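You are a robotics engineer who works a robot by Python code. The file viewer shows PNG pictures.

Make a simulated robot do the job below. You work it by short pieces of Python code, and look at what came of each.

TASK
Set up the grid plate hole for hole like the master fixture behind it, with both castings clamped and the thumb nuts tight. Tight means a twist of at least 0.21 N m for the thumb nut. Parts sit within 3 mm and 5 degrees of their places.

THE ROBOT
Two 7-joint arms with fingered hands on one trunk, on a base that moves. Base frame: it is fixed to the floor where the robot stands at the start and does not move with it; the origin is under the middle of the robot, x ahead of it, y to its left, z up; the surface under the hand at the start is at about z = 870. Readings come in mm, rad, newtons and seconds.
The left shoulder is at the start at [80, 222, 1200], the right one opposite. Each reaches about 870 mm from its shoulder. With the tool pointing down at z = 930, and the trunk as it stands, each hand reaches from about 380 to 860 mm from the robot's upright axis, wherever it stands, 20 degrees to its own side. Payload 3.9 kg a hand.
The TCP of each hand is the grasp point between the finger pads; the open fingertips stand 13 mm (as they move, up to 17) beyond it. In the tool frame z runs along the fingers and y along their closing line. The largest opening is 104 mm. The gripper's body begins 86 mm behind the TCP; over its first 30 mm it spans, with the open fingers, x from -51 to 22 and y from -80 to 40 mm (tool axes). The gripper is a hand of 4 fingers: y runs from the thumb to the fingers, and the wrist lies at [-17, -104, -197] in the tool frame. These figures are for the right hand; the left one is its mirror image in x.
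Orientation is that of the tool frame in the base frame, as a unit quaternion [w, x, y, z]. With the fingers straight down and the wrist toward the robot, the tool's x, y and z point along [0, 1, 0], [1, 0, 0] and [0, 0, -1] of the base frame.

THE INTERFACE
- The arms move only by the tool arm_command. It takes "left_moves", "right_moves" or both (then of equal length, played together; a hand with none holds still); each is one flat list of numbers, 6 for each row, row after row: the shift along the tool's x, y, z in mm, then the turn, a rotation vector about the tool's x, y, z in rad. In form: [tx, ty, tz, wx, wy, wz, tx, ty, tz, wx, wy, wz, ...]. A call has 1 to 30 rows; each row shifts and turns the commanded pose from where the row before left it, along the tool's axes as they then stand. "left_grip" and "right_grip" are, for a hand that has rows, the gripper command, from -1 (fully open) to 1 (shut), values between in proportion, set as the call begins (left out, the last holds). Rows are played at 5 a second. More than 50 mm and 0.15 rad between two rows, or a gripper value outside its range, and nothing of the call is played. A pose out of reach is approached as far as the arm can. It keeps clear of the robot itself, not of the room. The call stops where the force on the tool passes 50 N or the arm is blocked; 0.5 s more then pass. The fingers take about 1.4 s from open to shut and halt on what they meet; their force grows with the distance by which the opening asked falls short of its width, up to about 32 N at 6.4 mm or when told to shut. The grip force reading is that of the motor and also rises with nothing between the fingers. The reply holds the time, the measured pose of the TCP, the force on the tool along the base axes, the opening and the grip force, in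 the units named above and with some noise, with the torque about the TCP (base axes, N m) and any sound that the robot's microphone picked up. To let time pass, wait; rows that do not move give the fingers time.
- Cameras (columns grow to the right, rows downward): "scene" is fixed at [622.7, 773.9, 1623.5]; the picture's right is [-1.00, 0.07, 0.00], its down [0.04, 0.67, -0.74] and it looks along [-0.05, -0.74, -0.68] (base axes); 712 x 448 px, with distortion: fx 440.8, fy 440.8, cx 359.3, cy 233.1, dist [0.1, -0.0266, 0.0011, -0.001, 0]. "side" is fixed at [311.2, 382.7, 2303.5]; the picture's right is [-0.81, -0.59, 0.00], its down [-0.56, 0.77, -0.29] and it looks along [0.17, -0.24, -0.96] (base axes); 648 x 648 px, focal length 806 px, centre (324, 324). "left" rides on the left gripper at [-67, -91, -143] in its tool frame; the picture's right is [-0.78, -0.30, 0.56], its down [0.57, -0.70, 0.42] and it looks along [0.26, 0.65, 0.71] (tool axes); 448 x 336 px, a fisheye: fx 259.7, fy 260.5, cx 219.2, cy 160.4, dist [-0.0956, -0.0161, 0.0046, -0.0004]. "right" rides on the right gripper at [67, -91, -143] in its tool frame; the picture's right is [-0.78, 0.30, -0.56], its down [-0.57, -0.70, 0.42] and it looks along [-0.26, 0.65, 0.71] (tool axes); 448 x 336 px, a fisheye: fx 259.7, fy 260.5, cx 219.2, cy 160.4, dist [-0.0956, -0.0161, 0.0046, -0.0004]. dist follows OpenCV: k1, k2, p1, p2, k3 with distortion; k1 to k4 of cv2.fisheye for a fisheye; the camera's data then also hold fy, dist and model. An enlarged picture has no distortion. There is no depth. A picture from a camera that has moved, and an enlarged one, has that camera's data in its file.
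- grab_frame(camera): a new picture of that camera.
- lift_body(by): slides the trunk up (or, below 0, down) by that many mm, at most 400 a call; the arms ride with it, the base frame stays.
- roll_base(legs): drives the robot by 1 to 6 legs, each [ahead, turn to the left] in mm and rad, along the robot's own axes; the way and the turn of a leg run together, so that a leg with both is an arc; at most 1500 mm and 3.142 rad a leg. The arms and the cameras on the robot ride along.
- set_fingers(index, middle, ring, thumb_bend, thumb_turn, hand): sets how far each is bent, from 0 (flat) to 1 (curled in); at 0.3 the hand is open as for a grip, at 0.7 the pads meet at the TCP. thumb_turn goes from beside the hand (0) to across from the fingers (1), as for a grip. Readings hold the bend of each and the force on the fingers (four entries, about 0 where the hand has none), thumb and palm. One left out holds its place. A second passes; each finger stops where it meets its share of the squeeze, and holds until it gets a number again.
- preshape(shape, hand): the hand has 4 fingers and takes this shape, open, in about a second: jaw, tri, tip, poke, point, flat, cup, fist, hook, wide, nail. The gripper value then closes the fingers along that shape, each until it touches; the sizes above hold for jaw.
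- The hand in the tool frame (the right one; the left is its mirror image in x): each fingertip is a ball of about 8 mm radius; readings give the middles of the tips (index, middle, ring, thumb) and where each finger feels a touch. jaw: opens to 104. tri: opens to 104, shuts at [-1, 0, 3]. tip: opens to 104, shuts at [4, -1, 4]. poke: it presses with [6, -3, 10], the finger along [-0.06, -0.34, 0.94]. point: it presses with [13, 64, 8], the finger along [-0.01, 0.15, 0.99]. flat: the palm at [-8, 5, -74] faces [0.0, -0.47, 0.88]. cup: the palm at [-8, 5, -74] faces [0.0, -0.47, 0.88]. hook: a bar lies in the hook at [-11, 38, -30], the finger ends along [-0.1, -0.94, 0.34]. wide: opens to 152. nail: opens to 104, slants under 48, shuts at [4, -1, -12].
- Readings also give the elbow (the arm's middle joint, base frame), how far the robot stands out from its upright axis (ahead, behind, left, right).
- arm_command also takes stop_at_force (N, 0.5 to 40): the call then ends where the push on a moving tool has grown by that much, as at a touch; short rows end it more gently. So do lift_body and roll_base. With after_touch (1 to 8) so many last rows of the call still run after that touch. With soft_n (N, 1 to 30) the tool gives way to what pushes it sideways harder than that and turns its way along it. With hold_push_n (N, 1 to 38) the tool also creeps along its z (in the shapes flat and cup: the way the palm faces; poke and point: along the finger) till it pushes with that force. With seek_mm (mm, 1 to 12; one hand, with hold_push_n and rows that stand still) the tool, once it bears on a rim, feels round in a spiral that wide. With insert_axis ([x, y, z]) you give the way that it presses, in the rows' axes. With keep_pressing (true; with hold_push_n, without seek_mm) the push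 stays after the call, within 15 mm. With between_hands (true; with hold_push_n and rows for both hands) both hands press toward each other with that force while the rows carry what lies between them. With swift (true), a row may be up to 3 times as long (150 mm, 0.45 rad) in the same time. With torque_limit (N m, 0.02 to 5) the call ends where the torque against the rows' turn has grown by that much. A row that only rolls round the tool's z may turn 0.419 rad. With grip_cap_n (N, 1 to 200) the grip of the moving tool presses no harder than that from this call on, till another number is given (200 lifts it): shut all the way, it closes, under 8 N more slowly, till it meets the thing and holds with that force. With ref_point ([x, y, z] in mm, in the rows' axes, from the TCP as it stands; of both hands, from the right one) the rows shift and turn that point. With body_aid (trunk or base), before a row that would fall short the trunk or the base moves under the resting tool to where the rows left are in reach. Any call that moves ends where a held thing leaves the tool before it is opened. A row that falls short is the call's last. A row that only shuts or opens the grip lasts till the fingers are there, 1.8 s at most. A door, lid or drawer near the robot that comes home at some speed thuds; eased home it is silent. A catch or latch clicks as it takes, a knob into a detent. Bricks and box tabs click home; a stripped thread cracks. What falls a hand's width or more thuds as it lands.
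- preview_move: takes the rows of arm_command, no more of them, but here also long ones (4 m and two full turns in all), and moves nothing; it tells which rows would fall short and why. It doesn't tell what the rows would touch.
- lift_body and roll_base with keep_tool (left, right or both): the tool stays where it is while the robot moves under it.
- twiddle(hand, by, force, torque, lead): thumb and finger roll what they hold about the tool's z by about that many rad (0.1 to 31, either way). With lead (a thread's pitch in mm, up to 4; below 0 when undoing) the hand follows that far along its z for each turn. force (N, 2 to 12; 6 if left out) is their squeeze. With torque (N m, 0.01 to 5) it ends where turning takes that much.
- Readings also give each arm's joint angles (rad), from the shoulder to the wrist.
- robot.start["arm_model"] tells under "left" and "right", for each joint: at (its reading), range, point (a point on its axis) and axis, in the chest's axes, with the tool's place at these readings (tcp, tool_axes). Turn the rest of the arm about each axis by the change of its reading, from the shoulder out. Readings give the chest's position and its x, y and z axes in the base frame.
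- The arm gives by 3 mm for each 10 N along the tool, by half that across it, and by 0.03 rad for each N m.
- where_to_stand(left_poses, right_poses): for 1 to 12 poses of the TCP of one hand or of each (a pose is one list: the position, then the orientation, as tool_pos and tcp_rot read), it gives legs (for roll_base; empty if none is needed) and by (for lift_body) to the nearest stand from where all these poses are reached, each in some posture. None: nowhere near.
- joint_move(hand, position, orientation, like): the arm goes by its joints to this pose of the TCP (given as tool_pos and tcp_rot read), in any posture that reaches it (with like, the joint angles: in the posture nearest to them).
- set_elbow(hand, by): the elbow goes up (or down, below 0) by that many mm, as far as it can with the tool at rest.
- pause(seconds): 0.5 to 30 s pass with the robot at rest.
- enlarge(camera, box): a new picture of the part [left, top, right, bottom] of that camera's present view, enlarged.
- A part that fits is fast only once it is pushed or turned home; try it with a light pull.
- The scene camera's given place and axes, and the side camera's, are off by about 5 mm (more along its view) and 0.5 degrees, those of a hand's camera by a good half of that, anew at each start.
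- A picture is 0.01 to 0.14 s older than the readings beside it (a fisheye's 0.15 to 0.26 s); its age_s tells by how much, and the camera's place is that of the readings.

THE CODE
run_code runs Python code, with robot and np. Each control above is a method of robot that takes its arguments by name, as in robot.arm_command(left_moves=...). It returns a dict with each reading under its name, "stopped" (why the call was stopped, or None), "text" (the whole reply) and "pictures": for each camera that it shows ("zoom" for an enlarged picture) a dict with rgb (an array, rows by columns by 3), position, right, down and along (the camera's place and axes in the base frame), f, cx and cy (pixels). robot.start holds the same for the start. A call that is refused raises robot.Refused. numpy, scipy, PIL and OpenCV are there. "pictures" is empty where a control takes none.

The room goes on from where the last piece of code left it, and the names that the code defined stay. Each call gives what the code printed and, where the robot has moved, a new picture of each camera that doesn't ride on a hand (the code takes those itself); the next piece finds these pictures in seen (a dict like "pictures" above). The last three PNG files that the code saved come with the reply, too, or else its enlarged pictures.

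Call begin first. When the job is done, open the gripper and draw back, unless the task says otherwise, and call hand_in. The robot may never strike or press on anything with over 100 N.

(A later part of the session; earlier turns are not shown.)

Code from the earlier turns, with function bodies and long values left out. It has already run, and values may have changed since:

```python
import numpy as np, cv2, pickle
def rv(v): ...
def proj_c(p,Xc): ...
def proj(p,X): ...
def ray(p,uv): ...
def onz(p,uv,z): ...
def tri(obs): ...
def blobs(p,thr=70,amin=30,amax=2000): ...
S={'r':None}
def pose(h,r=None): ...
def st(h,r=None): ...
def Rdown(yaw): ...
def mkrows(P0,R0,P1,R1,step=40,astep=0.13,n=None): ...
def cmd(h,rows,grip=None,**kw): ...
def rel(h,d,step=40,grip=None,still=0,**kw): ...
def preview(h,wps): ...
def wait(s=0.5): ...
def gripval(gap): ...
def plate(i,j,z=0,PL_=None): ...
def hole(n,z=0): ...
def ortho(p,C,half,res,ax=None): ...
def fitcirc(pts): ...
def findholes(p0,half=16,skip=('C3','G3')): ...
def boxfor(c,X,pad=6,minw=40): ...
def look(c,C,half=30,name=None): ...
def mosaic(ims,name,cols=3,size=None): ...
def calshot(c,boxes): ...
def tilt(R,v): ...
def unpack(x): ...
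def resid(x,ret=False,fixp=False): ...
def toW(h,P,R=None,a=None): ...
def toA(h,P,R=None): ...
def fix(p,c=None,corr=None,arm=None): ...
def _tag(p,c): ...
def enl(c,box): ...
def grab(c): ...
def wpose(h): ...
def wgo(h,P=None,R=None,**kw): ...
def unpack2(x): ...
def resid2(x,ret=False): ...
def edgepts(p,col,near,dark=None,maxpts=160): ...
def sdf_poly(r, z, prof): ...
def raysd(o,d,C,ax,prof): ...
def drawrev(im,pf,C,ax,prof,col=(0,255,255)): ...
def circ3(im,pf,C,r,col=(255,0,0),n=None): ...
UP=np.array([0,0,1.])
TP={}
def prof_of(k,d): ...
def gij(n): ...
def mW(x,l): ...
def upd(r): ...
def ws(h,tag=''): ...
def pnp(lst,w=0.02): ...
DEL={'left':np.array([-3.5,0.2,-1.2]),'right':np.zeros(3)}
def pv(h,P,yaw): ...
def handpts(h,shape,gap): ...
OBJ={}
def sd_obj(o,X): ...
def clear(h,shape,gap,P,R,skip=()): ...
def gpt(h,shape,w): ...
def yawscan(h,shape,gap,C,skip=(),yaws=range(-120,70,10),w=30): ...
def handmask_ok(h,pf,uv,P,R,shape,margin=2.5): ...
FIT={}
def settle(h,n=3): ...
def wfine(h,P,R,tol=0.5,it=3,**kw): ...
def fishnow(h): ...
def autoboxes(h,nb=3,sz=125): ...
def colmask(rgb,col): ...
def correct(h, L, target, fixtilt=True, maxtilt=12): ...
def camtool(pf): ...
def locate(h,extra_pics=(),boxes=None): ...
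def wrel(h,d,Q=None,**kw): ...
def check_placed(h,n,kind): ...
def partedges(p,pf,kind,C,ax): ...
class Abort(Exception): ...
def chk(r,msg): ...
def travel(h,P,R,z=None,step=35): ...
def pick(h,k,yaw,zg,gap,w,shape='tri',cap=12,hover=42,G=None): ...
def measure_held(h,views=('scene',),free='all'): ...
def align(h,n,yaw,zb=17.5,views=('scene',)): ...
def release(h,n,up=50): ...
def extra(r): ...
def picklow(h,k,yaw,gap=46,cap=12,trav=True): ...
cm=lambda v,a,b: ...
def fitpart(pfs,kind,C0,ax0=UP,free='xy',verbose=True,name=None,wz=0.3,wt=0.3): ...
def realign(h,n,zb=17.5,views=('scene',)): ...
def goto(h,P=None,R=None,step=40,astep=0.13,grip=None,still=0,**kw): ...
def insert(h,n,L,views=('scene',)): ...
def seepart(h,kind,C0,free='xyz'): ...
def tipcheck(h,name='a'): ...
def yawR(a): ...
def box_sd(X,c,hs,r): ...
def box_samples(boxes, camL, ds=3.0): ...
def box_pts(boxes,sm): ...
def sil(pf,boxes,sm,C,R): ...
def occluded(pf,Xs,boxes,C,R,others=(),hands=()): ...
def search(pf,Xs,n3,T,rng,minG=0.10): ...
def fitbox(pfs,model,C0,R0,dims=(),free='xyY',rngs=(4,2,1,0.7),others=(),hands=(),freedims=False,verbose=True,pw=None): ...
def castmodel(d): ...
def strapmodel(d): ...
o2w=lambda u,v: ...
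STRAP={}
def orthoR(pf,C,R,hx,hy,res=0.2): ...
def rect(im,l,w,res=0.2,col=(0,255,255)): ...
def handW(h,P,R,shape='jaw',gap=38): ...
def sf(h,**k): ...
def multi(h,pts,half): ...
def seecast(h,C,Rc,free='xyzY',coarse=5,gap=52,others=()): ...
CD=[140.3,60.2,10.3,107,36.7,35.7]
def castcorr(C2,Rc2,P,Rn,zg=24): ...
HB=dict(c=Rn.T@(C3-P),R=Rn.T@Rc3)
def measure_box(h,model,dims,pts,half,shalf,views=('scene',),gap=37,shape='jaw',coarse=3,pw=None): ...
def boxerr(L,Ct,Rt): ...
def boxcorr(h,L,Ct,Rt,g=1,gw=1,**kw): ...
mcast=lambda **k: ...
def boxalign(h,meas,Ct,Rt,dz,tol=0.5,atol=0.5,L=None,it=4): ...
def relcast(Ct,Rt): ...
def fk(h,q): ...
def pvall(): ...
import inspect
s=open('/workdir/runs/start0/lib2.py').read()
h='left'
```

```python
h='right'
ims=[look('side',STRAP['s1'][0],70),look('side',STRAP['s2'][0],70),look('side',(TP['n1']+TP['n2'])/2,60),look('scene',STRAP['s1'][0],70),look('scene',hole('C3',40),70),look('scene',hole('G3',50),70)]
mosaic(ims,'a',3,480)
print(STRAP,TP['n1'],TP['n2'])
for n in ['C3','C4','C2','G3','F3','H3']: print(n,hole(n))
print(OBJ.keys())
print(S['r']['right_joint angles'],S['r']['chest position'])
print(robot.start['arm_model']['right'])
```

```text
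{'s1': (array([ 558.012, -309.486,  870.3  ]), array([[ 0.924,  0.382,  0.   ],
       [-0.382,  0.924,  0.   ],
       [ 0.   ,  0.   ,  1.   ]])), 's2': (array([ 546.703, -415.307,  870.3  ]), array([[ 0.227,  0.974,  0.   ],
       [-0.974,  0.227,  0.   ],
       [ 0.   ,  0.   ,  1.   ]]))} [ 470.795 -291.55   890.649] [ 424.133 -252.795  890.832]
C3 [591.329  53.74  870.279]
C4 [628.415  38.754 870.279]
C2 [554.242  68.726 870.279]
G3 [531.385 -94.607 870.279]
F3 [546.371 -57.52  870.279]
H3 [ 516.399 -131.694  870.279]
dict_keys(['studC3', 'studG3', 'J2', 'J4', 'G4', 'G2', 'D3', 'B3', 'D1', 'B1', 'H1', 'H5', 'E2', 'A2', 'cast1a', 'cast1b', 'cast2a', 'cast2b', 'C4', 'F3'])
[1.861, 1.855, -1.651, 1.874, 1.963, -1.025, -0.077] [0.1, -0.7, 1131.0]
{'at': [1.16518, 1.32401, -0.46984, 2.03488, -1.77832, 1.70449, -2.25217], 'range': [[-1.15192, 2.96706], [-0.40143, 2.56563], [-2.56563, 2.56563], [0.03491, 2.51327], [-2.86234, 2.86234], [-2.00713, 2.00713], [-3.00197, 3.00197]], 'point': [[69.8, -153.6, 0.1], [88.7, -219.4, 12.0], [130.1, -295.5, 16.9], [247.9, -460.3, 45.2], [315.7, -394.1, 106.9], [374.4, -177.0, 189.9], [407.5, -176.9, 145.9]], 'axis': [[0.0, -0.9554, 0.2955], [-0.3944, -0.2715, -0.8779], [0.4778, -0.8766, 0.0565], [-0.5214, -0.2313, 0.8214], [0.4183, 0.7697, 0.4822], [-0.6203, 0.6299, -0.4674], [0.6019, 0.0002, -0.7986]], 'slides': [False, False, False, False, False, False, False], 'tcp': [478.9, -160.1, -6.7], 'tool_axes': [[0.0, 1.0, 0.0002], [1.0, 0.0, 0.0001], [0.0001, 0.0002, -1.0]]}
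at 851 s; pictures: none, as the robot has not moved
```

View /workdir/runs/start0/a.png

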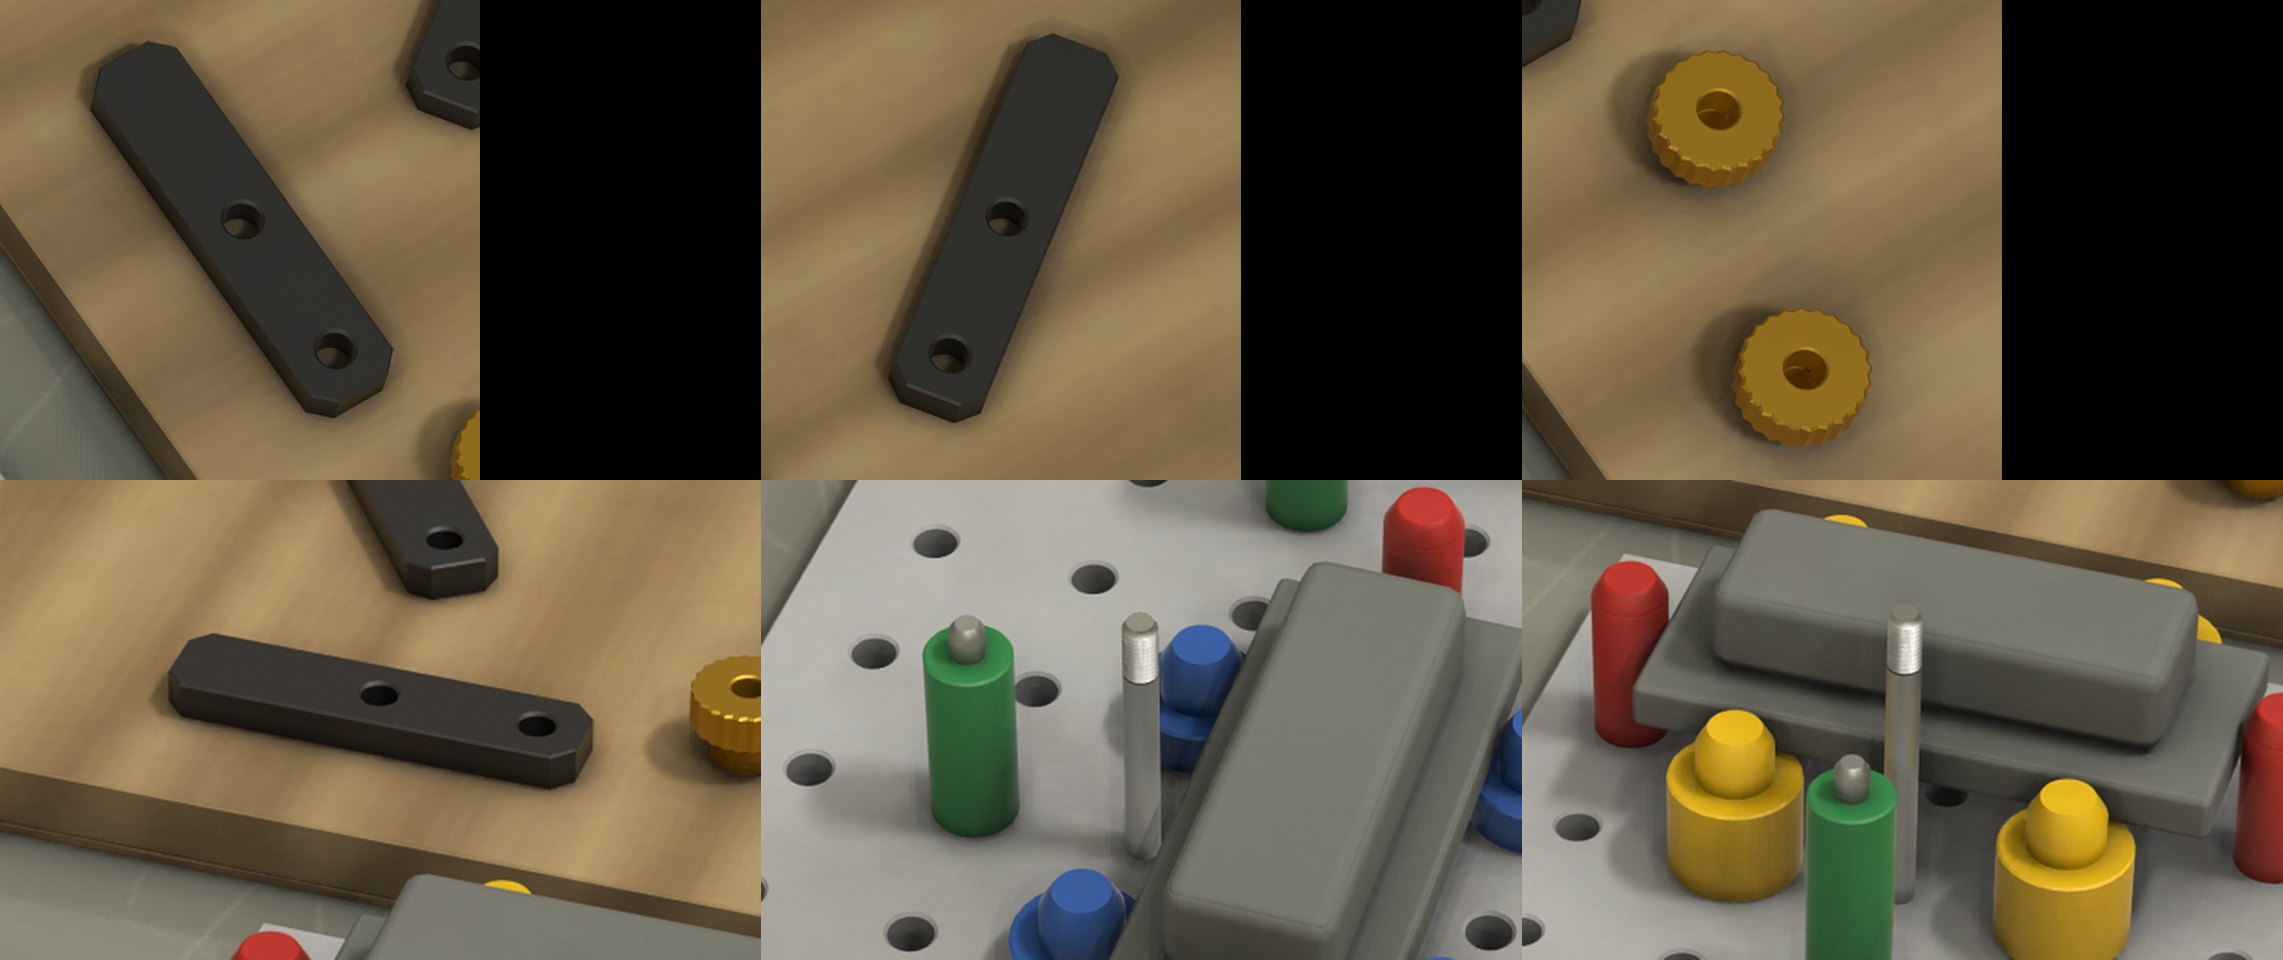

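```python
h='right'
print(CD)
def seq(h,wps,lift=0):
    # wps: list of (P,yaw); yaw interpolated in the given sense
    P0,R0=wpose(h); y0=np.degrees(np.arctan2(R0[1,1],R0[0,1])); L=[]
    for P,y in wps:
        P=np.array(P,float)-UP*lift; n=max(1,int(np.ceil(abs(y-y0)/60)))
        for k in range(1,n+1): L.append(toA(h,P0+(P-P0)*k/n,Rdown(y0+(y-y0)*k/n)))
        P0,y0=P,y
    t=preview(h,L)['text'].split('\n'); return '%d rows: '%len(L)+' | '.join(x for x in t if 'fingertips' not in x)[:420]
s1=STRAP['s1'][0]+UP*12; s2=STRAP['s2'][0]+UP*12; c3=hole('C3',60); g3=hole('G3',74)
for lift in (0,70,140,210):
    print('lift',lift)
    print(' A',seq(h,[(s1+UP*100,67.6),(s1,67.6),(s1+UP*140,67.6),(g3+UP*70,-22),(g3,-22)],lift))
    print(' B',seq(h,[(s2+UP*100,13.1),(s2,13.1),(s2+UP*140,13.1),(c3+UP*80,-112),(c3,-112)],lift))
    print(' C',seq(h,[(s1+UP*100,-112.4),(s1,-112.4),(s1+UP*140,-112.4),(c3+UP*80,68),(c3,68)],lift))
```

```text
[140.3, 60.2, 10.3, 107, 36.7, 35.7]
lift 0
 A 6 rows: every row is in reach
 B 7 rows: right hand would fall short: row 6, 7 (row 6: the arm would meet the robot's body; short by 18.0 mm and 0.087 rad; no clear posture reaches the last pose from here; it does with the base 100.0 mm ahead and 0.0 to the left; it does with the tool turned by [0.105, -0.244, 0.0] rad about the base axes; with body_aid the robot looks for a place from which the rows are in reach)
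 C 10 rows: every row is in reach
lift 70
 A 6 rows: every row is in reach
 B 7 rows: right hand would fall short: row 6, 7 (row 6: joint 6 at its end (1 is at the shoulder); short by 7.0 mm and 0.035 rad; no clear posture reaches the last pose from here; it does with the base 100.0 mm ahead and 0.0 to the left; it does with the tool turned by [0.489, -0.192, 0.0] rad about the base axes; with body_aid the robot looks for a place from which the rows are in reach)
 C 10 rows: every row is in reach
lift 140
 A 6 rows: every row is in reach
 B 7 rows: right hand would fall short: row 6, 7 (row 6: the arm is stretched; short by 8.0 mm and 0.035 rad; no clear posture reaches the last pose from here; it does with the base 100.0 mm ahead and 0.0 to the left; it does with the tool turned by [0.489, -0.192, 0.0] rad about the base axes; with body_aid the robot looks for a place from which the rows are in reach)
 C 10 rows: every row is in reach
lift 210
 A 6 rows: every row is in reach
 B 7 rows: right hand would fall short: row 6, 7 (row 6: the arm is stretched; short by 21.0 mm and 0.087 rad; no clear posture reaches the last pose from here; it does with the base 100.0 mm ahead and 0.0 to the left and the trunk moved by -150.0; it does with the tool turned by [0.489, -0.192, 0.0] rad about the base axes; with body_aid the robot looks for a place from which the rows are in reach)
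 C 10 rows: every row is in reach
at 851 s; pictures: scene, side
```

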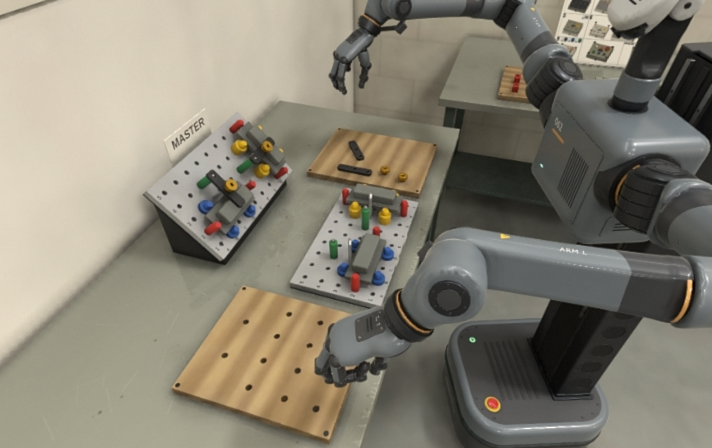

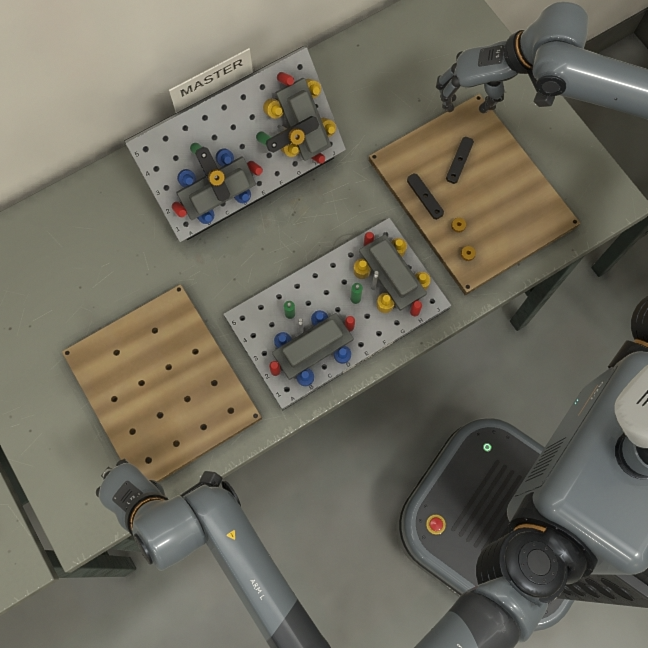

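```python
h='right'
r=upd(robot.preshape(shape='nail',hand=h)); ws(h,'nail'); print(r['right_fingertips'],r['right_bend'])
ims=[]
for g in (48,36,24,):
    r=cmd(h,[[0]*6]*2,grip=gripval(g)); r=settle(h,2); print(g,r['right_finger_gap'],r['right_fingertips'],r['right_bend'])
    P,R=wpose(h); ims+= [look('scene',P+UP*15,50),look(h,P+UP*10,45)]
mosaic([ims[i] for i in (0,2,4,1,3,5)],'a',3,380)
```

```text
nail r t 851.6 W [ 558.3 -394.4 1088.8] yaw 25.0 z [-0.    -0.001] F [1.1, 0.0, 0.3] M [0.0, 0.0, 0.01] gap 93.6 ff [0.0, 0.0, 0.1, 0.1, 0.1, 0.0] I [11.4 54.   4.3] T [ -0.1 -58.8   1.4]
[[11.4, 54.0, 4.3], [-10.8, -2.6, -43.4], [-30.4, -6.8, -54.6], [-0.1, -58.8, 1.4]] [0.33, 0.91, 0.95, 0.36, 0.98]
48 48.3 [[9.8, 30.4, -12.0], [-10.5, -3.1, -45.8], [-30.4, -6.8, -54.6], [0.4, -33.7, -12.9]] [0.61, 0.93, 0.95, 0.4, 1.0]
36 35.0 [[9.2, 24.3, -11.1], [-10.5, -3.1, -45.8], [-29.7, -7.2, -54.4], [0.6, -27.4, -13.1]] [0.68, 0.93, 0.95, 0.47, 1.0]
24 24.2 [[9.2, 19.1, -11.8], [-10.9, -3.2, -46.3], [-29.7, -7.2, -54.4], [1.2, -21.1, -13.9]] [0.72, 0.93, 0.95, 0.5, 1.0]
at 858 s; pictures: scene, side, a.png
```

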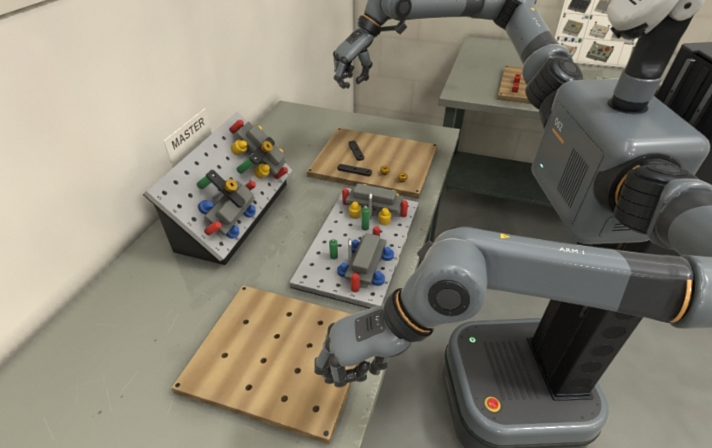

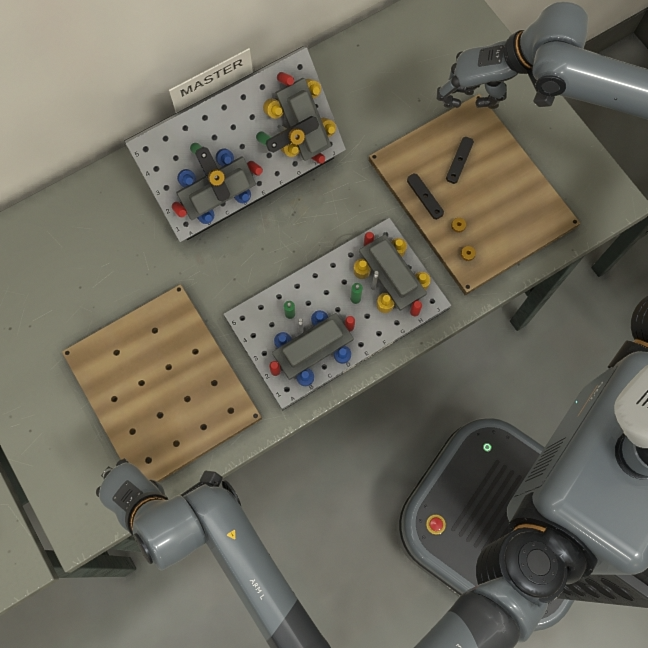

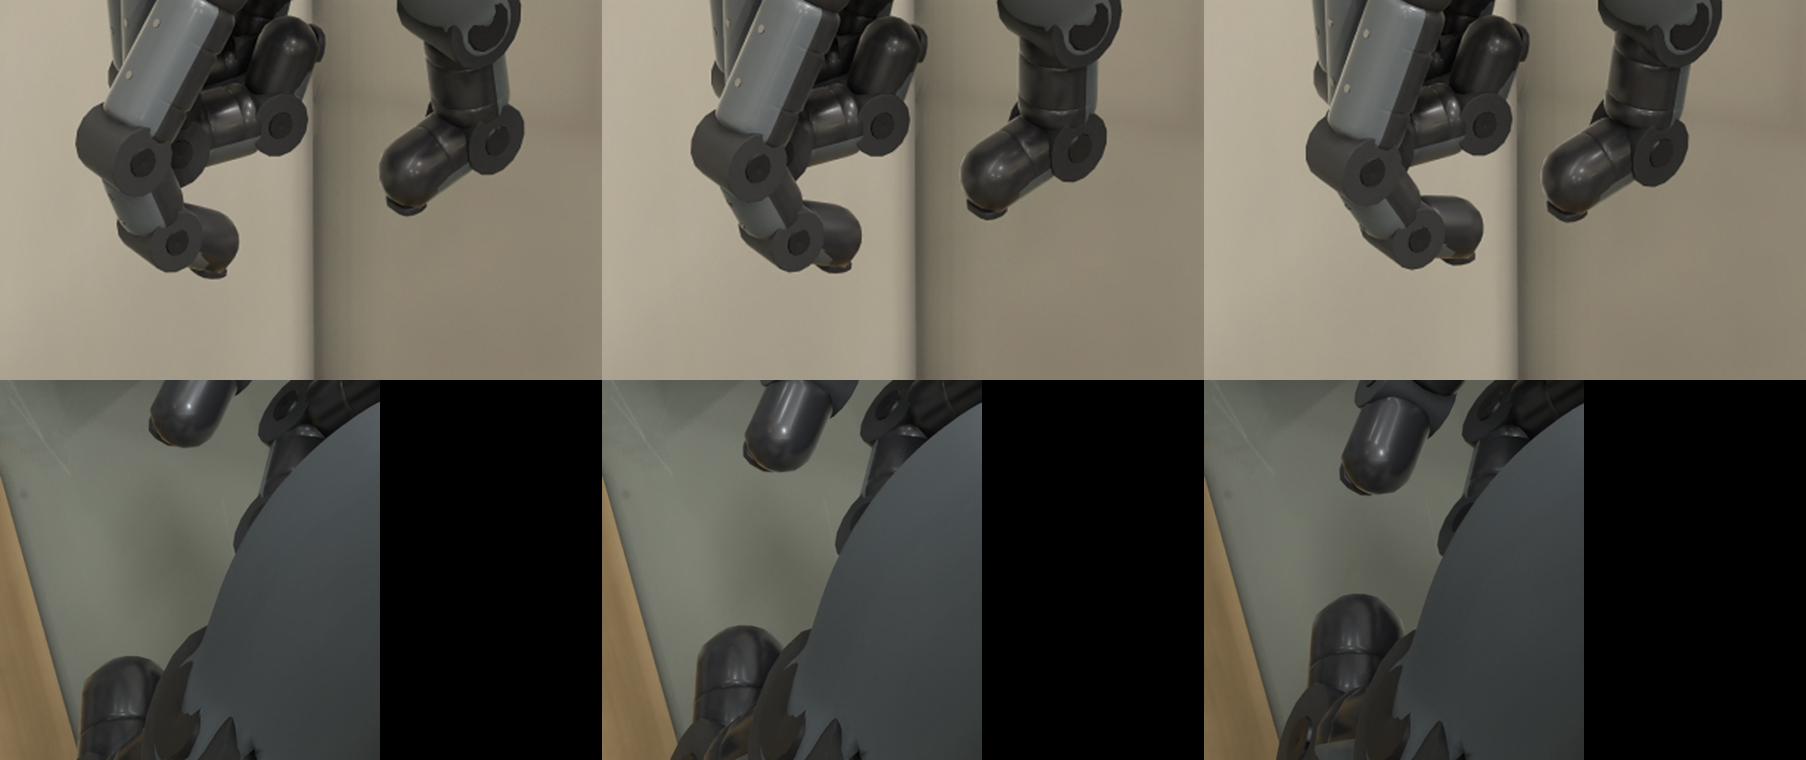

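```python
h='right'
r=upd(robot.preshape(shape='tri',hand=h))
for g in (24,36):
    r=cmd(h,[[0]*6]*2,grip=gripval(g)); r=settle(h,2); print(g,r['right_finger_gap'],r['right_fingertips'],r['right_bend'])
SD=[104,24,10,0]
GS=np.array([-0.4,-1.3,3.6])+DEL[h]; print(GS)
def seestrap(h,C0,R0,free='xyY',gap=36,views=(),coarse=4,half=34):
    P,Rn=wpose(h); s=np.sign(Rn[:,0]@R0[:,0])
    ps=[look(h,C0+R0@np.array([s*x,0,7.]),half) for x in (0,36)]; pfs=[fix(p) for p in ps]; P,Rn=camtool(pfs[0])
    pfs+=[fix(look(c,C0+UP*5,62)) for c in views]
    C,R=fitbox(pfs,strapmodel,C0,R0,SD,free,hands=[handW(h,P,Rn,'tri',gap)],coarse=coarse)
    return dict(C=C,Rb=R,P=P,R=Rn,pfs=pfs)
C0,R0=STRAP['s2']; yw=13.1; R=Rdown(yw); Pg=C0+UP*9.5-R@GS
chk(wgo(h,Pg+UP*110,R,step=25),'go'); chk(wgo(h,Pg+UP*40,R,step=12,still=3),'hover'); ws(h)
L=seestrap(h,C0,R0); print(L['C']-C0)
mosaic(FIT['ims']+[grab(h)],'a',3,440)
```

```text
24 22.3 [[9.0, 20.1, 4.5], [-11.3, 20.0, 3.9], [-29.7, -7.2, -54.4], [0.1, -20.1, 2.5]] [0.6, 0.61, 0.95, 0.61, 1.0]
36 34.5 [[9.1, 25.8, 5.3], [-10.9, 26.3, 3.5], [-29.7, -7.2, -54.4], [0.3, -26.4, 2.9]] [0.56, 0.56, 0.95, 0.56, 1.0]
[ 1.6 -0.2  3. ]
 r t 866.6 W [ 545.3 -418.1  922.9] yaw 13.0 z [-0.003 -0.005] F [-0.22, -0.19, -0.25] M [-0.01, -0.01, -0.02] gap 34.5 ff [0.1, 0.0, 0.0, 0.0, 0.0, 0.1] I [ 9.1 25.8  5.3] T [  0.3 -26.4   2.9]
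  box C [ 544.15 -414.08  870.3 ] yaw -76.95 tilt [0. 0.] n [37, 41] inl 1.00 sd [0.09 0.27 0.14] 
[-2.558  1.222  0.   ]
at 867 s; pictures: scene, side, a.png
```

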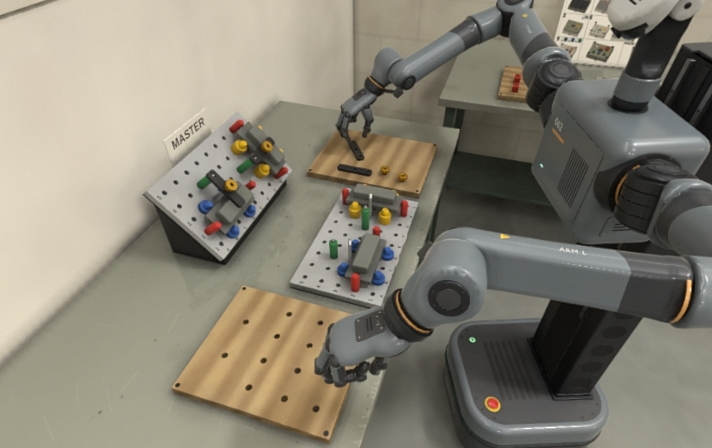

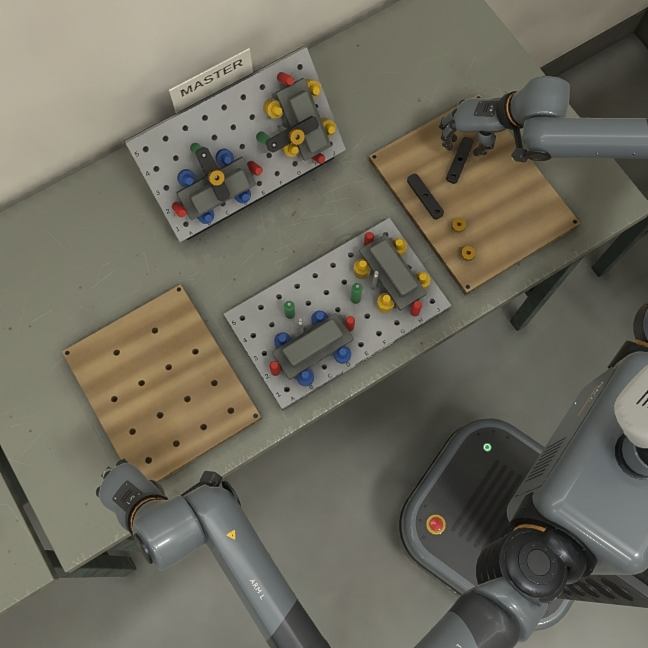

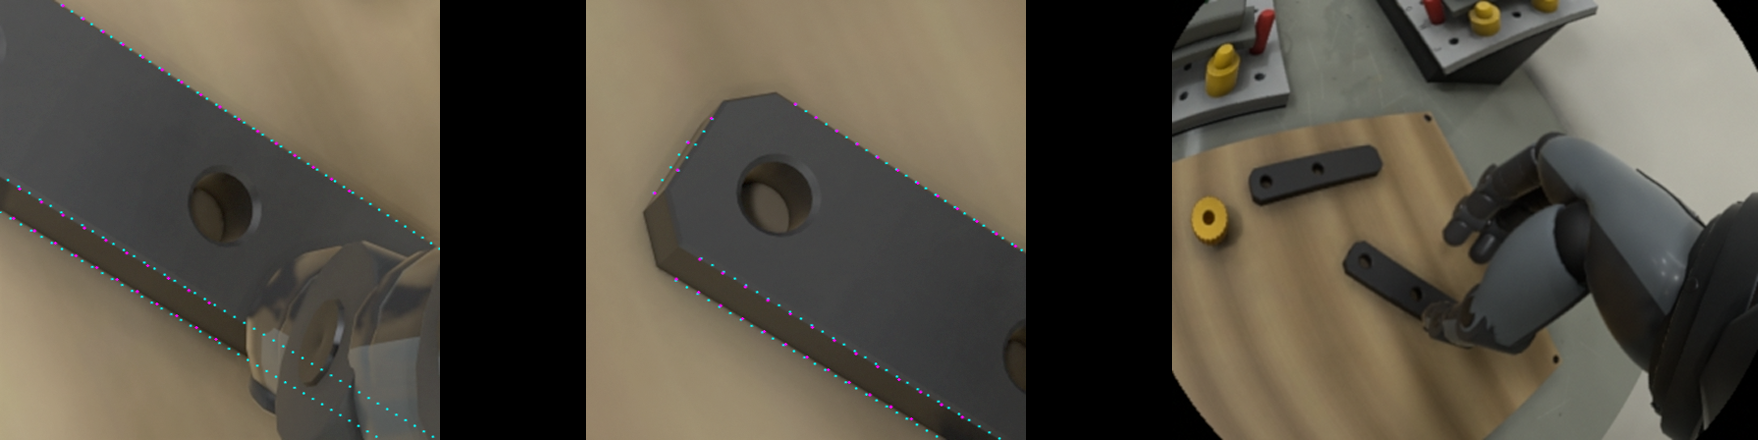

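```python
def gerr(L): 
    d=L['C']+L['Rb']@np.array([1.,0,9.5])-(L['P']+L['R']@GS); a=np.degrees(np.arcsin(np.clip(L['R'][:,1]@L['Rb'][:,0],-1,1))); print('  d',d,'in tool',L['R'].T@d,'ang %.2f'%a); return d
d=gerr(L)
wrel(h,[d[0],d[1],0],step=5,still=1); chk(wrel(h,[0,0,d[2]+8],step=5,stop_at_force=4),'descend'); settle(h,2)
L=seestrap(h,L['C'],L['Rb']); d=gerr(L)
wrel(h,[d[0]*0.7,d[1]*0.7,0],step=2,still=1); r=wrel(h,[0,0,d[2]-5],step=0.8,stop_at_force=2.5); settle(h,3); ws(h,'touch')
L=seestrap(h,L['C'],L['Rb'],free='xyzY',views=('scene',)); d=gerr(L); print(S['r']['right_fingertips'])
mosaic(FIT['ims'],'a',3,380)
```

```text
d [ -0.641   0.902 -41.513] in tool [ 1.148 -0.3   41.511] ang 0.11
  box C [ 544.07 -413.96  870.3 ] yaw -77.11 tilt [0. 0.] n [27, 37] inl 1.00 sd [0.09 0.27 0.16] 
  d [ 0.728 -0.089 -6.996] in tool [-0.244  0.708  6.995] ang -0.04
STOPPED stopped in row 15 (right hand): the force on the tool changed by as mu
touch r t 874.9 W [ 545.8 -415.5  880.5] yaw 12.9 z [-0.003 -0.004] F [-0.43, 0.0, 0.63] M [0.01, 0.02, 0.0] gap 36.7 ff [0.1, 0.1, 0.0, 0.0, 0.4, 0.1] I [ 9.1 26.1  4.9] T [  0.3 -26.4   2.9]
  box C [ 546.79 -418.64  868.29] yaw -76.75 tilt [0. 0.] n [26, 30, 81] inl 0.93 sd [0.07 0.29 0.07 0.07] 
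  d [ 1.735 -5.557 -0.377] in tool [-5.804  0.445  0.388] ang 0.28
[[9.1, 26.1, 4.9], [-10.9, 26.3, 3.5], [-29.7, -7.2, -54.4], [0.3, -26.4, 2.9]]
at 875 s; pictures: scene, side, a.png
```

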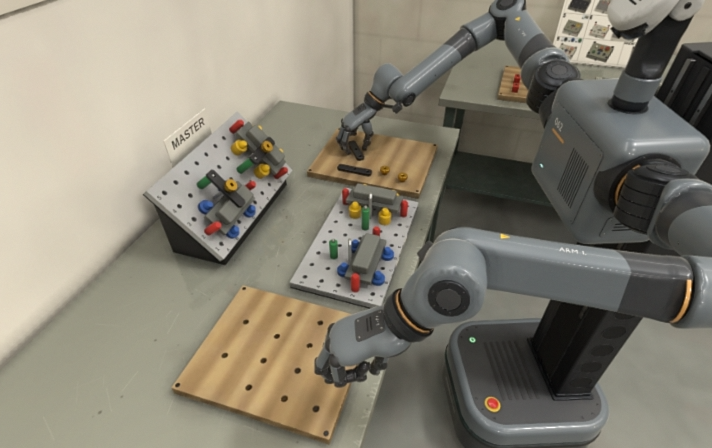

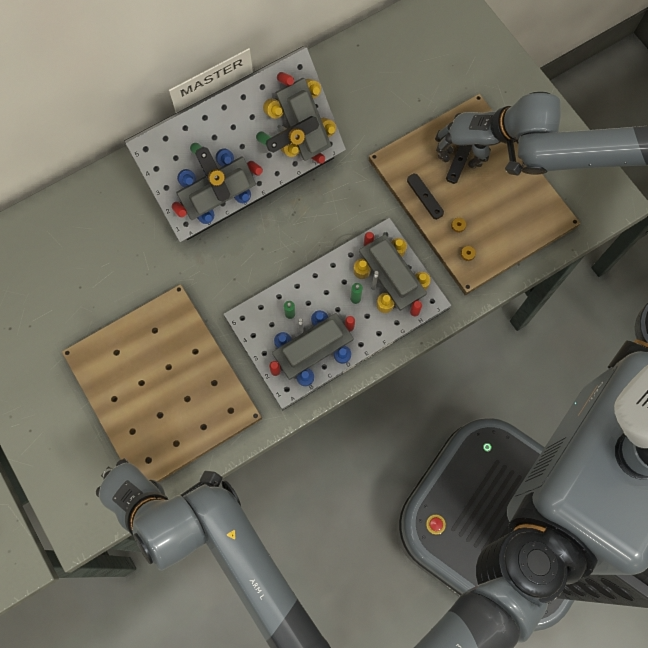

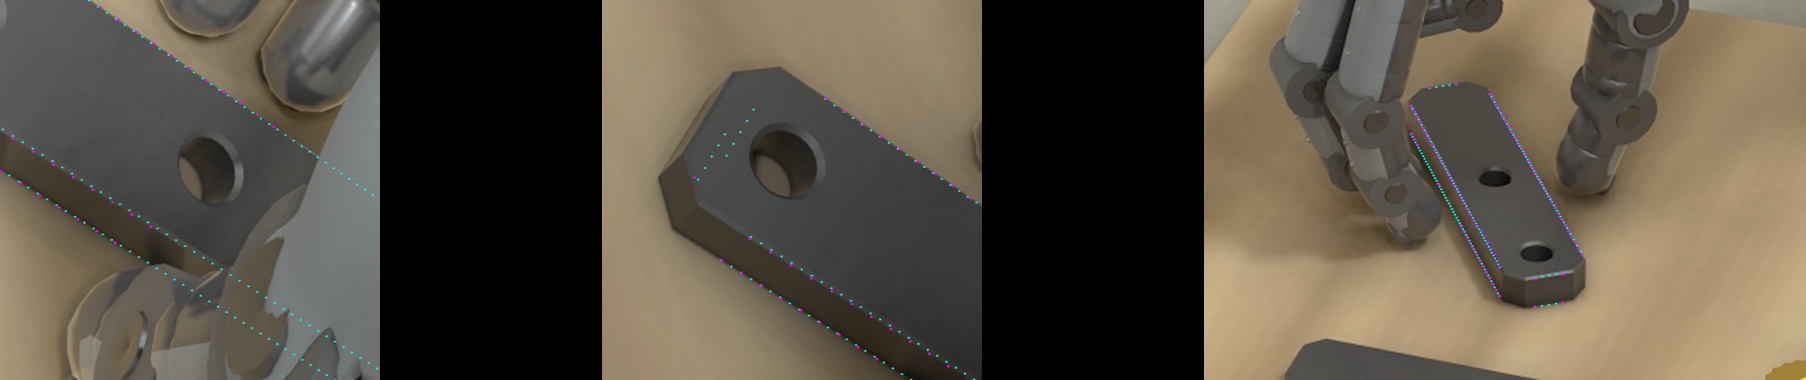

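```python
src='''
def strapcurves(rh=4.5,ro=5.3,ch=0.8):
    X=[];T=[];K=[]
    for cx in (0,-40):
        for a in np.linspace(0,2*np.pi,36,endpoint=False):
            for r,z,k in ((rh,10-ch,'in'),(ro,10,'out')):
                X.append([cx+r*np.cos(a),r*np.sin(a),z]); T.append([-np.sin(a),np.cos(a),0]); K.append(k)
    return np.array(X),np.array(T),np.array(K)
def holeimg(pf,C,R,cx,z=9.2,half=8,res=0.08): return orthoR(pf,C+R@np.array([cx,0,z]),R,half,half,res)
def findring(pf,C,R,cx,z=10,r0=5.3,half=12,res=0.1,show=None):
    im=holeimg(pf,C,R,cx,z,half,res); g=cv2.GaussianBlur(np.sqrt(im.astype(np.float32).mean(-1)),(0,0),1.2)
    gx=cv2.Sobel(g,cv2.CV_32F,1,0); gy=cv2.Sobel(g,cv2.CV_32F,0,1); n=int(r0/res)+3; yy,xx=np.mgrid[-n:n+1,-n:n+1]; rr=np.hypot(xx,yy)+1e-6
    k=np.exp(-0.5*((rr-r0/res)/1.5)**2); sc=-(cv2.filter2D(gx,-1,(k*xx/rr).astype(np.float32))*-1+cv2.filter2D(gy,-1,(k*yy/rr).astype(np.float32))*-1)
    sc[:n]=sc[-n:]=0; sc[:,:n]=sc[:,-n:]=0
    v,u=np.unravel_index(sc.argmax(),sc.shape); x=u*res-half; y=half-v*res
    if show is not None:
        im=(255*(im/255.)**0.6).astype(np.uint8); cv2.circle(im,(int(u),int(v)),int(round(r0/res)),(0,255,255),1); show.append(im)
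    return C+R@np.array([cx+x,y,z]),sc.max()/k.sum()
'''
exec(src); open('lib20.py','w').write(src)
pfs=L['pfs'][:2]
C,Rb=fitbox(pfs,strapmodel,np.array([544.1,-414,870.3]),L['Rb'],SD,'xyzY',hands=[handW(h,L['P'],L['R'],'tri',36)],coarse=3)
sh=[]
for r0 in (4.2,4.5,4.8):
    a=findring(pfs[0],C,Rb,0,9.2,r0,show=sh); b=findring(pfs[1],C,Rb,-40,9.2,r0,show=sh); print(r0,Rb.T@(a[0]-C),a[1],Rb.T@(b[0]-C),b[1])
L.update(C=C,Rb=Rb); gerr(L)
mosaic(sh,'a',6,300)
```

```text
box C [ 544.67 -414.01  869.89] yaw -76.79 tilt [0. 0.] n [24, 37] inl 1.00 sd [0.47 0.27 0.69 0.19] 
4.2 [0.2 0.5 9.2] 2.383496248873055 [-39.8   0.6   9.2] 1.7425597012089928
4.5 [-0.   0.2  9.2] 1.91368931748835 [-39.9   0.2   9.2] 1.6463829102433105
4.8 [-0.2 -0.1  9.2] 2.3652672508790387 [-40.   -0.1   9.2] 2.542121320110716
  d [-0.383 -0.935  1.231] in tool [-0.828 -0.586 -1.227] ang 0.25
at 875 s; pictures: a.png
```

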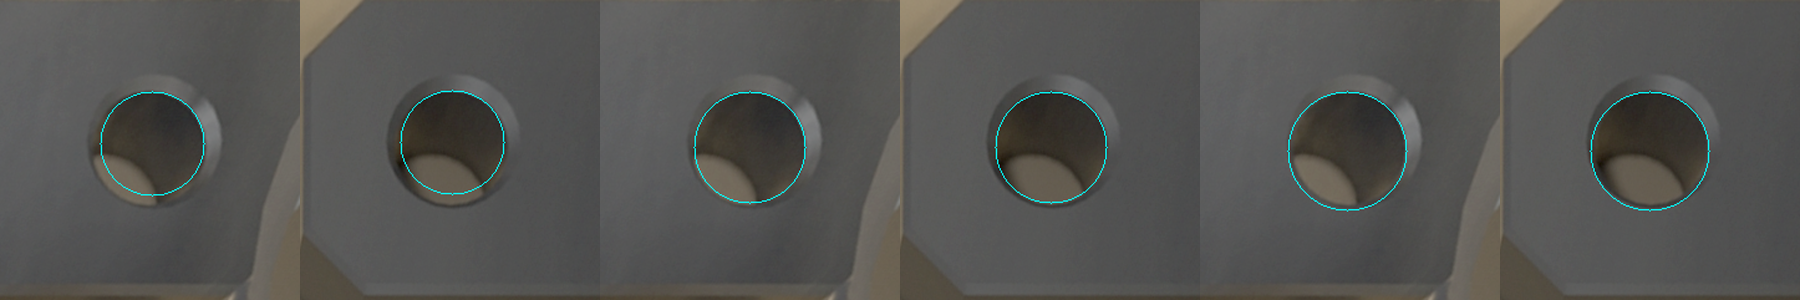

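```python
cmd(h,[[0]*6]*4,grip=1,grip_cap_n=12,hold_push_n=2); settle(h,2); ws(h,'shut'); print(S['r']['right_fingertips'])
def inhand(h,C0,R0,tag='',free='xyzRPY',coarse=2):
    L=seestrap(h,C0,R0,free=free,gap=24,coarse=coarse); c=L['R'].T@(L['C']-L['P']); Rr=L['R'].T@L['Rb']; HB.update(c=c,R=Rr)
    print('  ',tag,'in tool',c,'xaxis',np.degrees(Rr[1:,0]).round(1),'roll',np.degrees(Rr[1,2]).round(1)); return L
L=inhand(h,L['C'],L['Rb'],'shut'); I0=FIT['ims']
chk(wrel(h,[0,0,6],step=1.5,stop_at_force=8),'lift0'); settle(h,3); ws(h,'lift0')
P,R=wpose(h); L=inhand(h,P+R@HB['c'],R@HB['R'],'lifted'); I0=I0+FIT['ims']
wait(3); ws(h)
P,R=wpose(h); L=inhand(h,P+R@HB['c'],R@HB['R'],'later'); print(S['r']['right_fingertips'])
mosaic(I0+[look('scene',L['C']+UP*8,45)],'a',3,380)
```

```text
shut r t 877.4 W [ 545.4 -415.4  880.8] yaw 13.0 z [0.003 0.001] F [0.38, 0.06, 2.83] M [-0.01, 0.01, -0.01] gap 17.4 ff [6.7, 5.8, 0.0, 0.0, 12.2, 0.0] I [ 8.2 16.2  4.8] T [ -0.9 -19.3   2.7]
[[8.2, 16.2, 4.8], [-11.2, 16.2, 4.6], [-29.9, -5.1, -62.8], [-0.9, -19.3, 2.7]]
  box C [ 547.09 -414.    867.74] yaw -77.56 tilt [-2.14  0.61] n [13, 35] inl 1.00 sd [0.43 0.22 0.76 0.89 0.41 0.51] 
   shut in tool [ 1.168 -0.529 12.803] xaxis [-0.5 -0.9] roll -1.9
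lift0 r t 879.3 W [ 547.4 -416.2  884.9] yaw 13.0 z [ 0.002 -0.001] F [0.23, -0.27, -1.88] M [0.02, 0.01, -0.04] gap 17.0 ff [5.4, 5.4, 0.0, 0.0, 10.3, 0.0] I [ 8.2 16.2  4.8] T [ -0.9 -19.3   2.7]
  box C [ 544.64 -414.21  873.26] yaw -78.59 tilt [-2.92  0.68] n [11, 33] inl 0.96 sd [0.71 0.24 1.05 0.97 0.6  0.64] 
   lifted in tool [ 1.453 -1.876 11.391] xaxis [-1.6 -1.1] roll -2.6
 r t 882.3 W [ 547.4 -416.2  884.8] yaw 13.0 z [ 0.002 -0.001] F [-0.03, -0.17, -1.8] M [0.03, 0.02, 0.0] gap 17.0 ff [5.3, 5.3, 0.1, 0.1, 10.3, 0.0] I [ 8.2 16.2  4.8] T [ -0.9 -19.3   2.7]
  box C [ 543.71 -415.16  874.85] yaw -80.83 tilt [-3.36  4.16] n [12, 33] inl 0.98 sd [0.55 0.17 0.9  0.98 0.55 0.61] 
   later in tool [ 0.715 -2.997  9.697] xaxis [-3.8 -4.5] roll -2.2
[[8.2, 16.2, 4.8], [-11.2, 16.2, 4.6], [-29.9, -5.1, -62.8], [-0.9, -19.3, 2.7]]
at 882 s; pictures: scene, side, a.png
```

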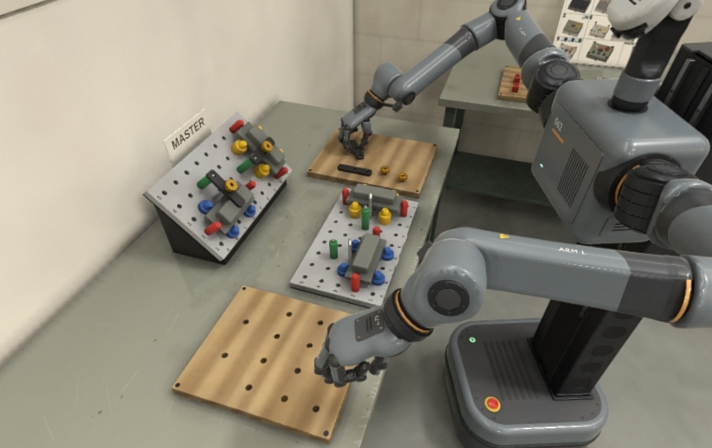

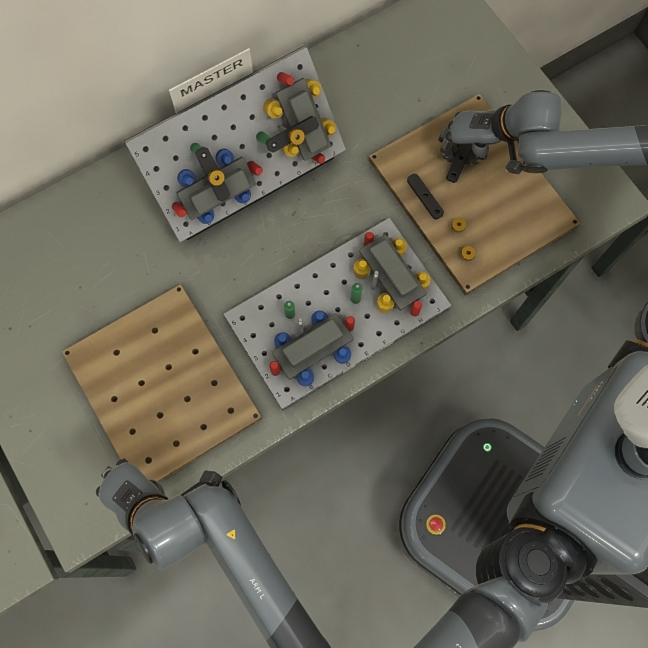

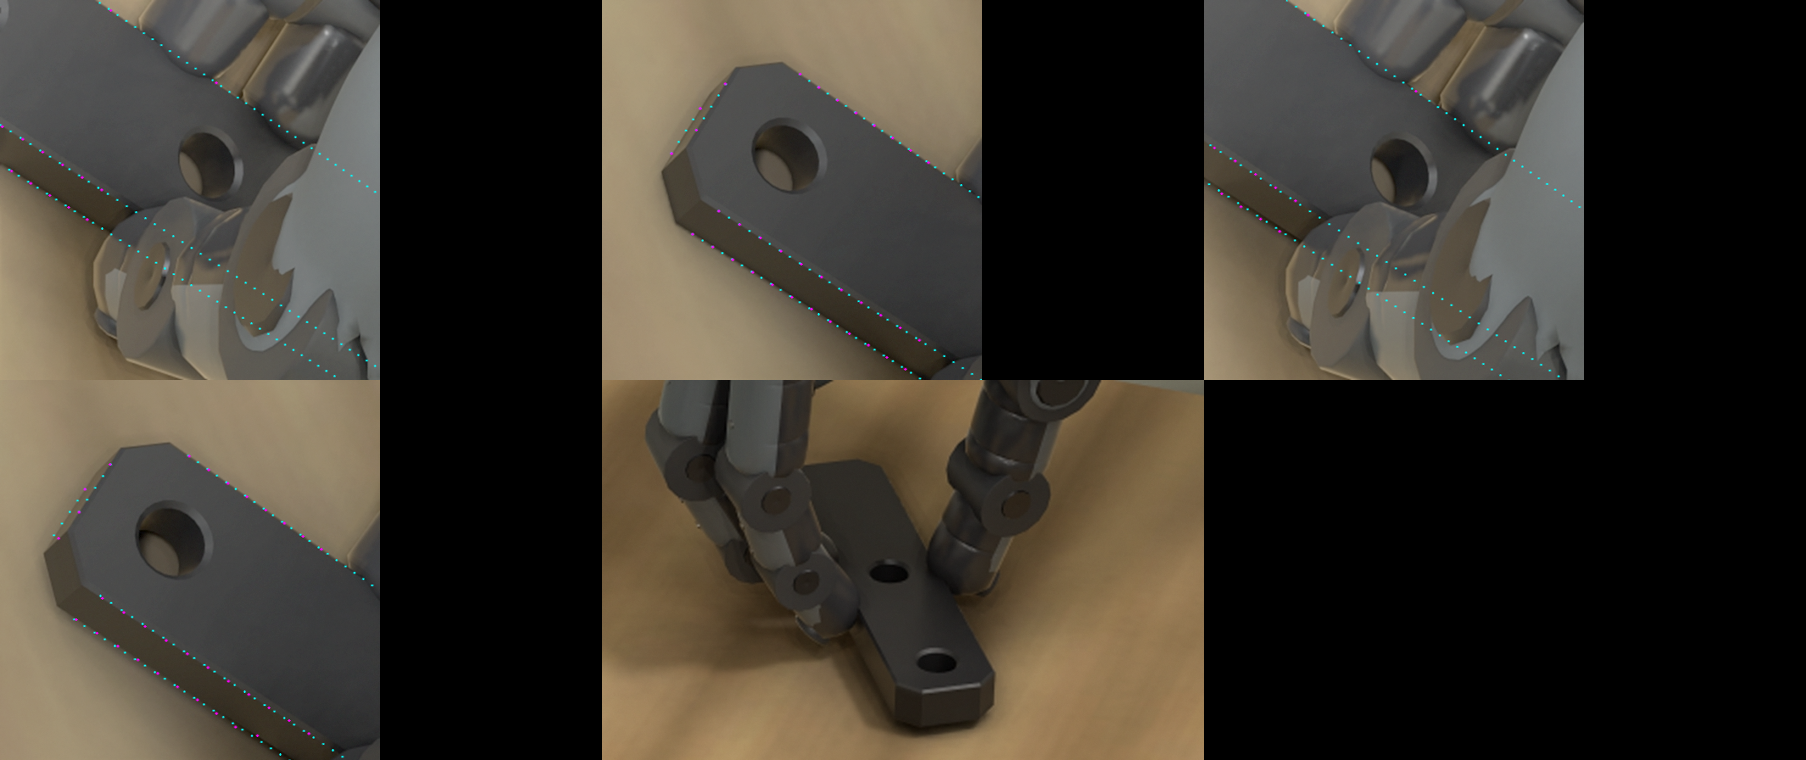

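```python
def holerays(h):
    P,R=wpose(h); C=P+R@np.array([1.3,-1,12.3]); Rb=R@HB0; out=[]
    for cx in (0,-40):
        pf=fix(look(h,C+Rb@np.array([cx,0,9.]),20)); Pt,Rt=camtool(pf); Cc=Pt+Rt@np.array([1.3,-1,12.3]); X,s=findring(pf,Cc,Rt@HB0,cx,9.2,4.7); out.append(Rt.T@(X-Pt))
    return np.array(out).round(2)
HB0=np.array([[-1.,0,0],[0,1,0],[0,0,-1]])
print(holerays(h)); wait(5); print(holerays(h))
for k in range(2):
    wrel(h,[0,0,8],step=8); wrel(h,[0,0,-8],step=8,still=2)
print(holerays(h)); ws(h); print(S['r']['right_fingertips'],S['r'].get('right_touch'),[k for k in S['r'] if k.startswith('right')])
P,R=wpose(h)
mosaic([look('scene',P-UP*5,26),look('side',P-UP*5,40)],'a',2,600)
print(S['r']['text'])
```

```text
[[ 1.7 -1.5  3.1]
 [41.5 -1.1  3.1]]
[[ 1.6 -1.6  3.1]
 [41.4 -1.4  3.1]]
[[ 1.7 -1.7  3.1]
 [41.4 -1.6  3.1]]
 r t 890.5 W [ 546.6 -415.6  883.1] yaw 13.0 z [ 0.002 -0.001] F [0.15, 0.23, -1.95] M [0.01, 0.02, 0.0] gap 17.0 ff [5.2, 5.3, 0.0, 0.0, 9.9, 0.0] I [ 8.2 16.2  4.8] T [ -0.9 -19.3   2.7]
[[8.2, 16.2, 4.8], [-11.2, 16.2, 4.6], [-30.1, -4.1, -64.1], [-0.9, -19.3, 2.7]] [[7.9, 10.6, 4.0], [-11.6, 11.3, 3.2], None, [-0.2, -13.2, 5.5]] ['right_tool_pos', 'right_tcp_rot', 'right_wrist_force', 'right_mean force', 'right_moment', 'right_finger_gap', 'right_grip_force', 'right_shape', 'right_bend', 'right_finger forces', 'right_fingertips', 'right_touch', 'right_joint angles', 'right_elbow', "right joints allow a turn about the tool's z of"]
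clock: 890.5
left_tool_pos: [601.4, 440.4, 1049.9]
left_tcp_rot: [-0.002, 0.707, 0.707, 0.002]
left_wrist_force: [-0.2, -0.1, 0.0]
left_mean force: [-0.36, 0.03, 0.22]
left_moment: [0.02, 0.02, 0.0]
left_finger_gap: 33.7
left_grip_force: 0.0
left_shape: tri
left_bend: [0.57, 0.57, 0.95, 0.57, 1.0]
left_finger forces: [0.0, 0.1, 0.0, 0.0, 0.1, 0.0]
left_fingertips: [[-9.1, 24.4, 4.2], [11.4, 23.8, 4.6], [30.1, -6.9, -54.1], [-0.7, -24.7, 2.6]]
left_joint angles: [1.648, 1.785, -1.592, 1.829, 1.609, -0.923, 0.44]
left_elbow: [145.2, 488.0, 1235.8]
right_tool_pos: [547.1, -414.7, 885.6]
right_tcp_rot: [0.003, 0.623, 0.782, -0.002]
right_wrist_force: [-0.6, -0.4, -2.6]
right_mean force: [0.15, 0.23, -1.95]
right_moment: [0.01, 0.02, 0.0]
right_finger_gap: 17.0
right_grip_force: 12.1
right_shape: tri
right_bend: [0.63, 0.63, 1.0, 0.62, 1.0]
right_finger forces: [5.2, 5.3, 0.0, 0.0, 9.9, 0.0]
right_fingertips: [[8.2, 16.2, 4.8], [-11.2, 16.2, 4.6], [-30.1, -4.1, -64.1], [-0.9, -19.3, 2.7]]
right_touch: [[7.9, 10.6, 4.0], [-11.6, 11.3, 3.2], -, [-0.2, -13.2, 5.5]]
right_joint angles: [1.443, 1.841, -1.822, 2.039, 1.417, -0.476, 0.38]
right_elbow: [126.7, -496.6, 1221.2]
right joints allow a turn about the tool's z of: [2.618, 0.0]
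trunk travel left (down, up): [-583.0, 357.0]
robot x, y, heading: [2.5, -2.5, 0.001]
stands out: [663.0, 235.0, 560.0, 569.0]
chest position: [0.3, -0.5, 1131.0]
chest axes: [[1.0, 0.0, -0.0002], [0.0, 1.0, 0.0001], [0.0002, -0.0001, 1.0]]
at 890 s; pictures: scene, side, a.png
```

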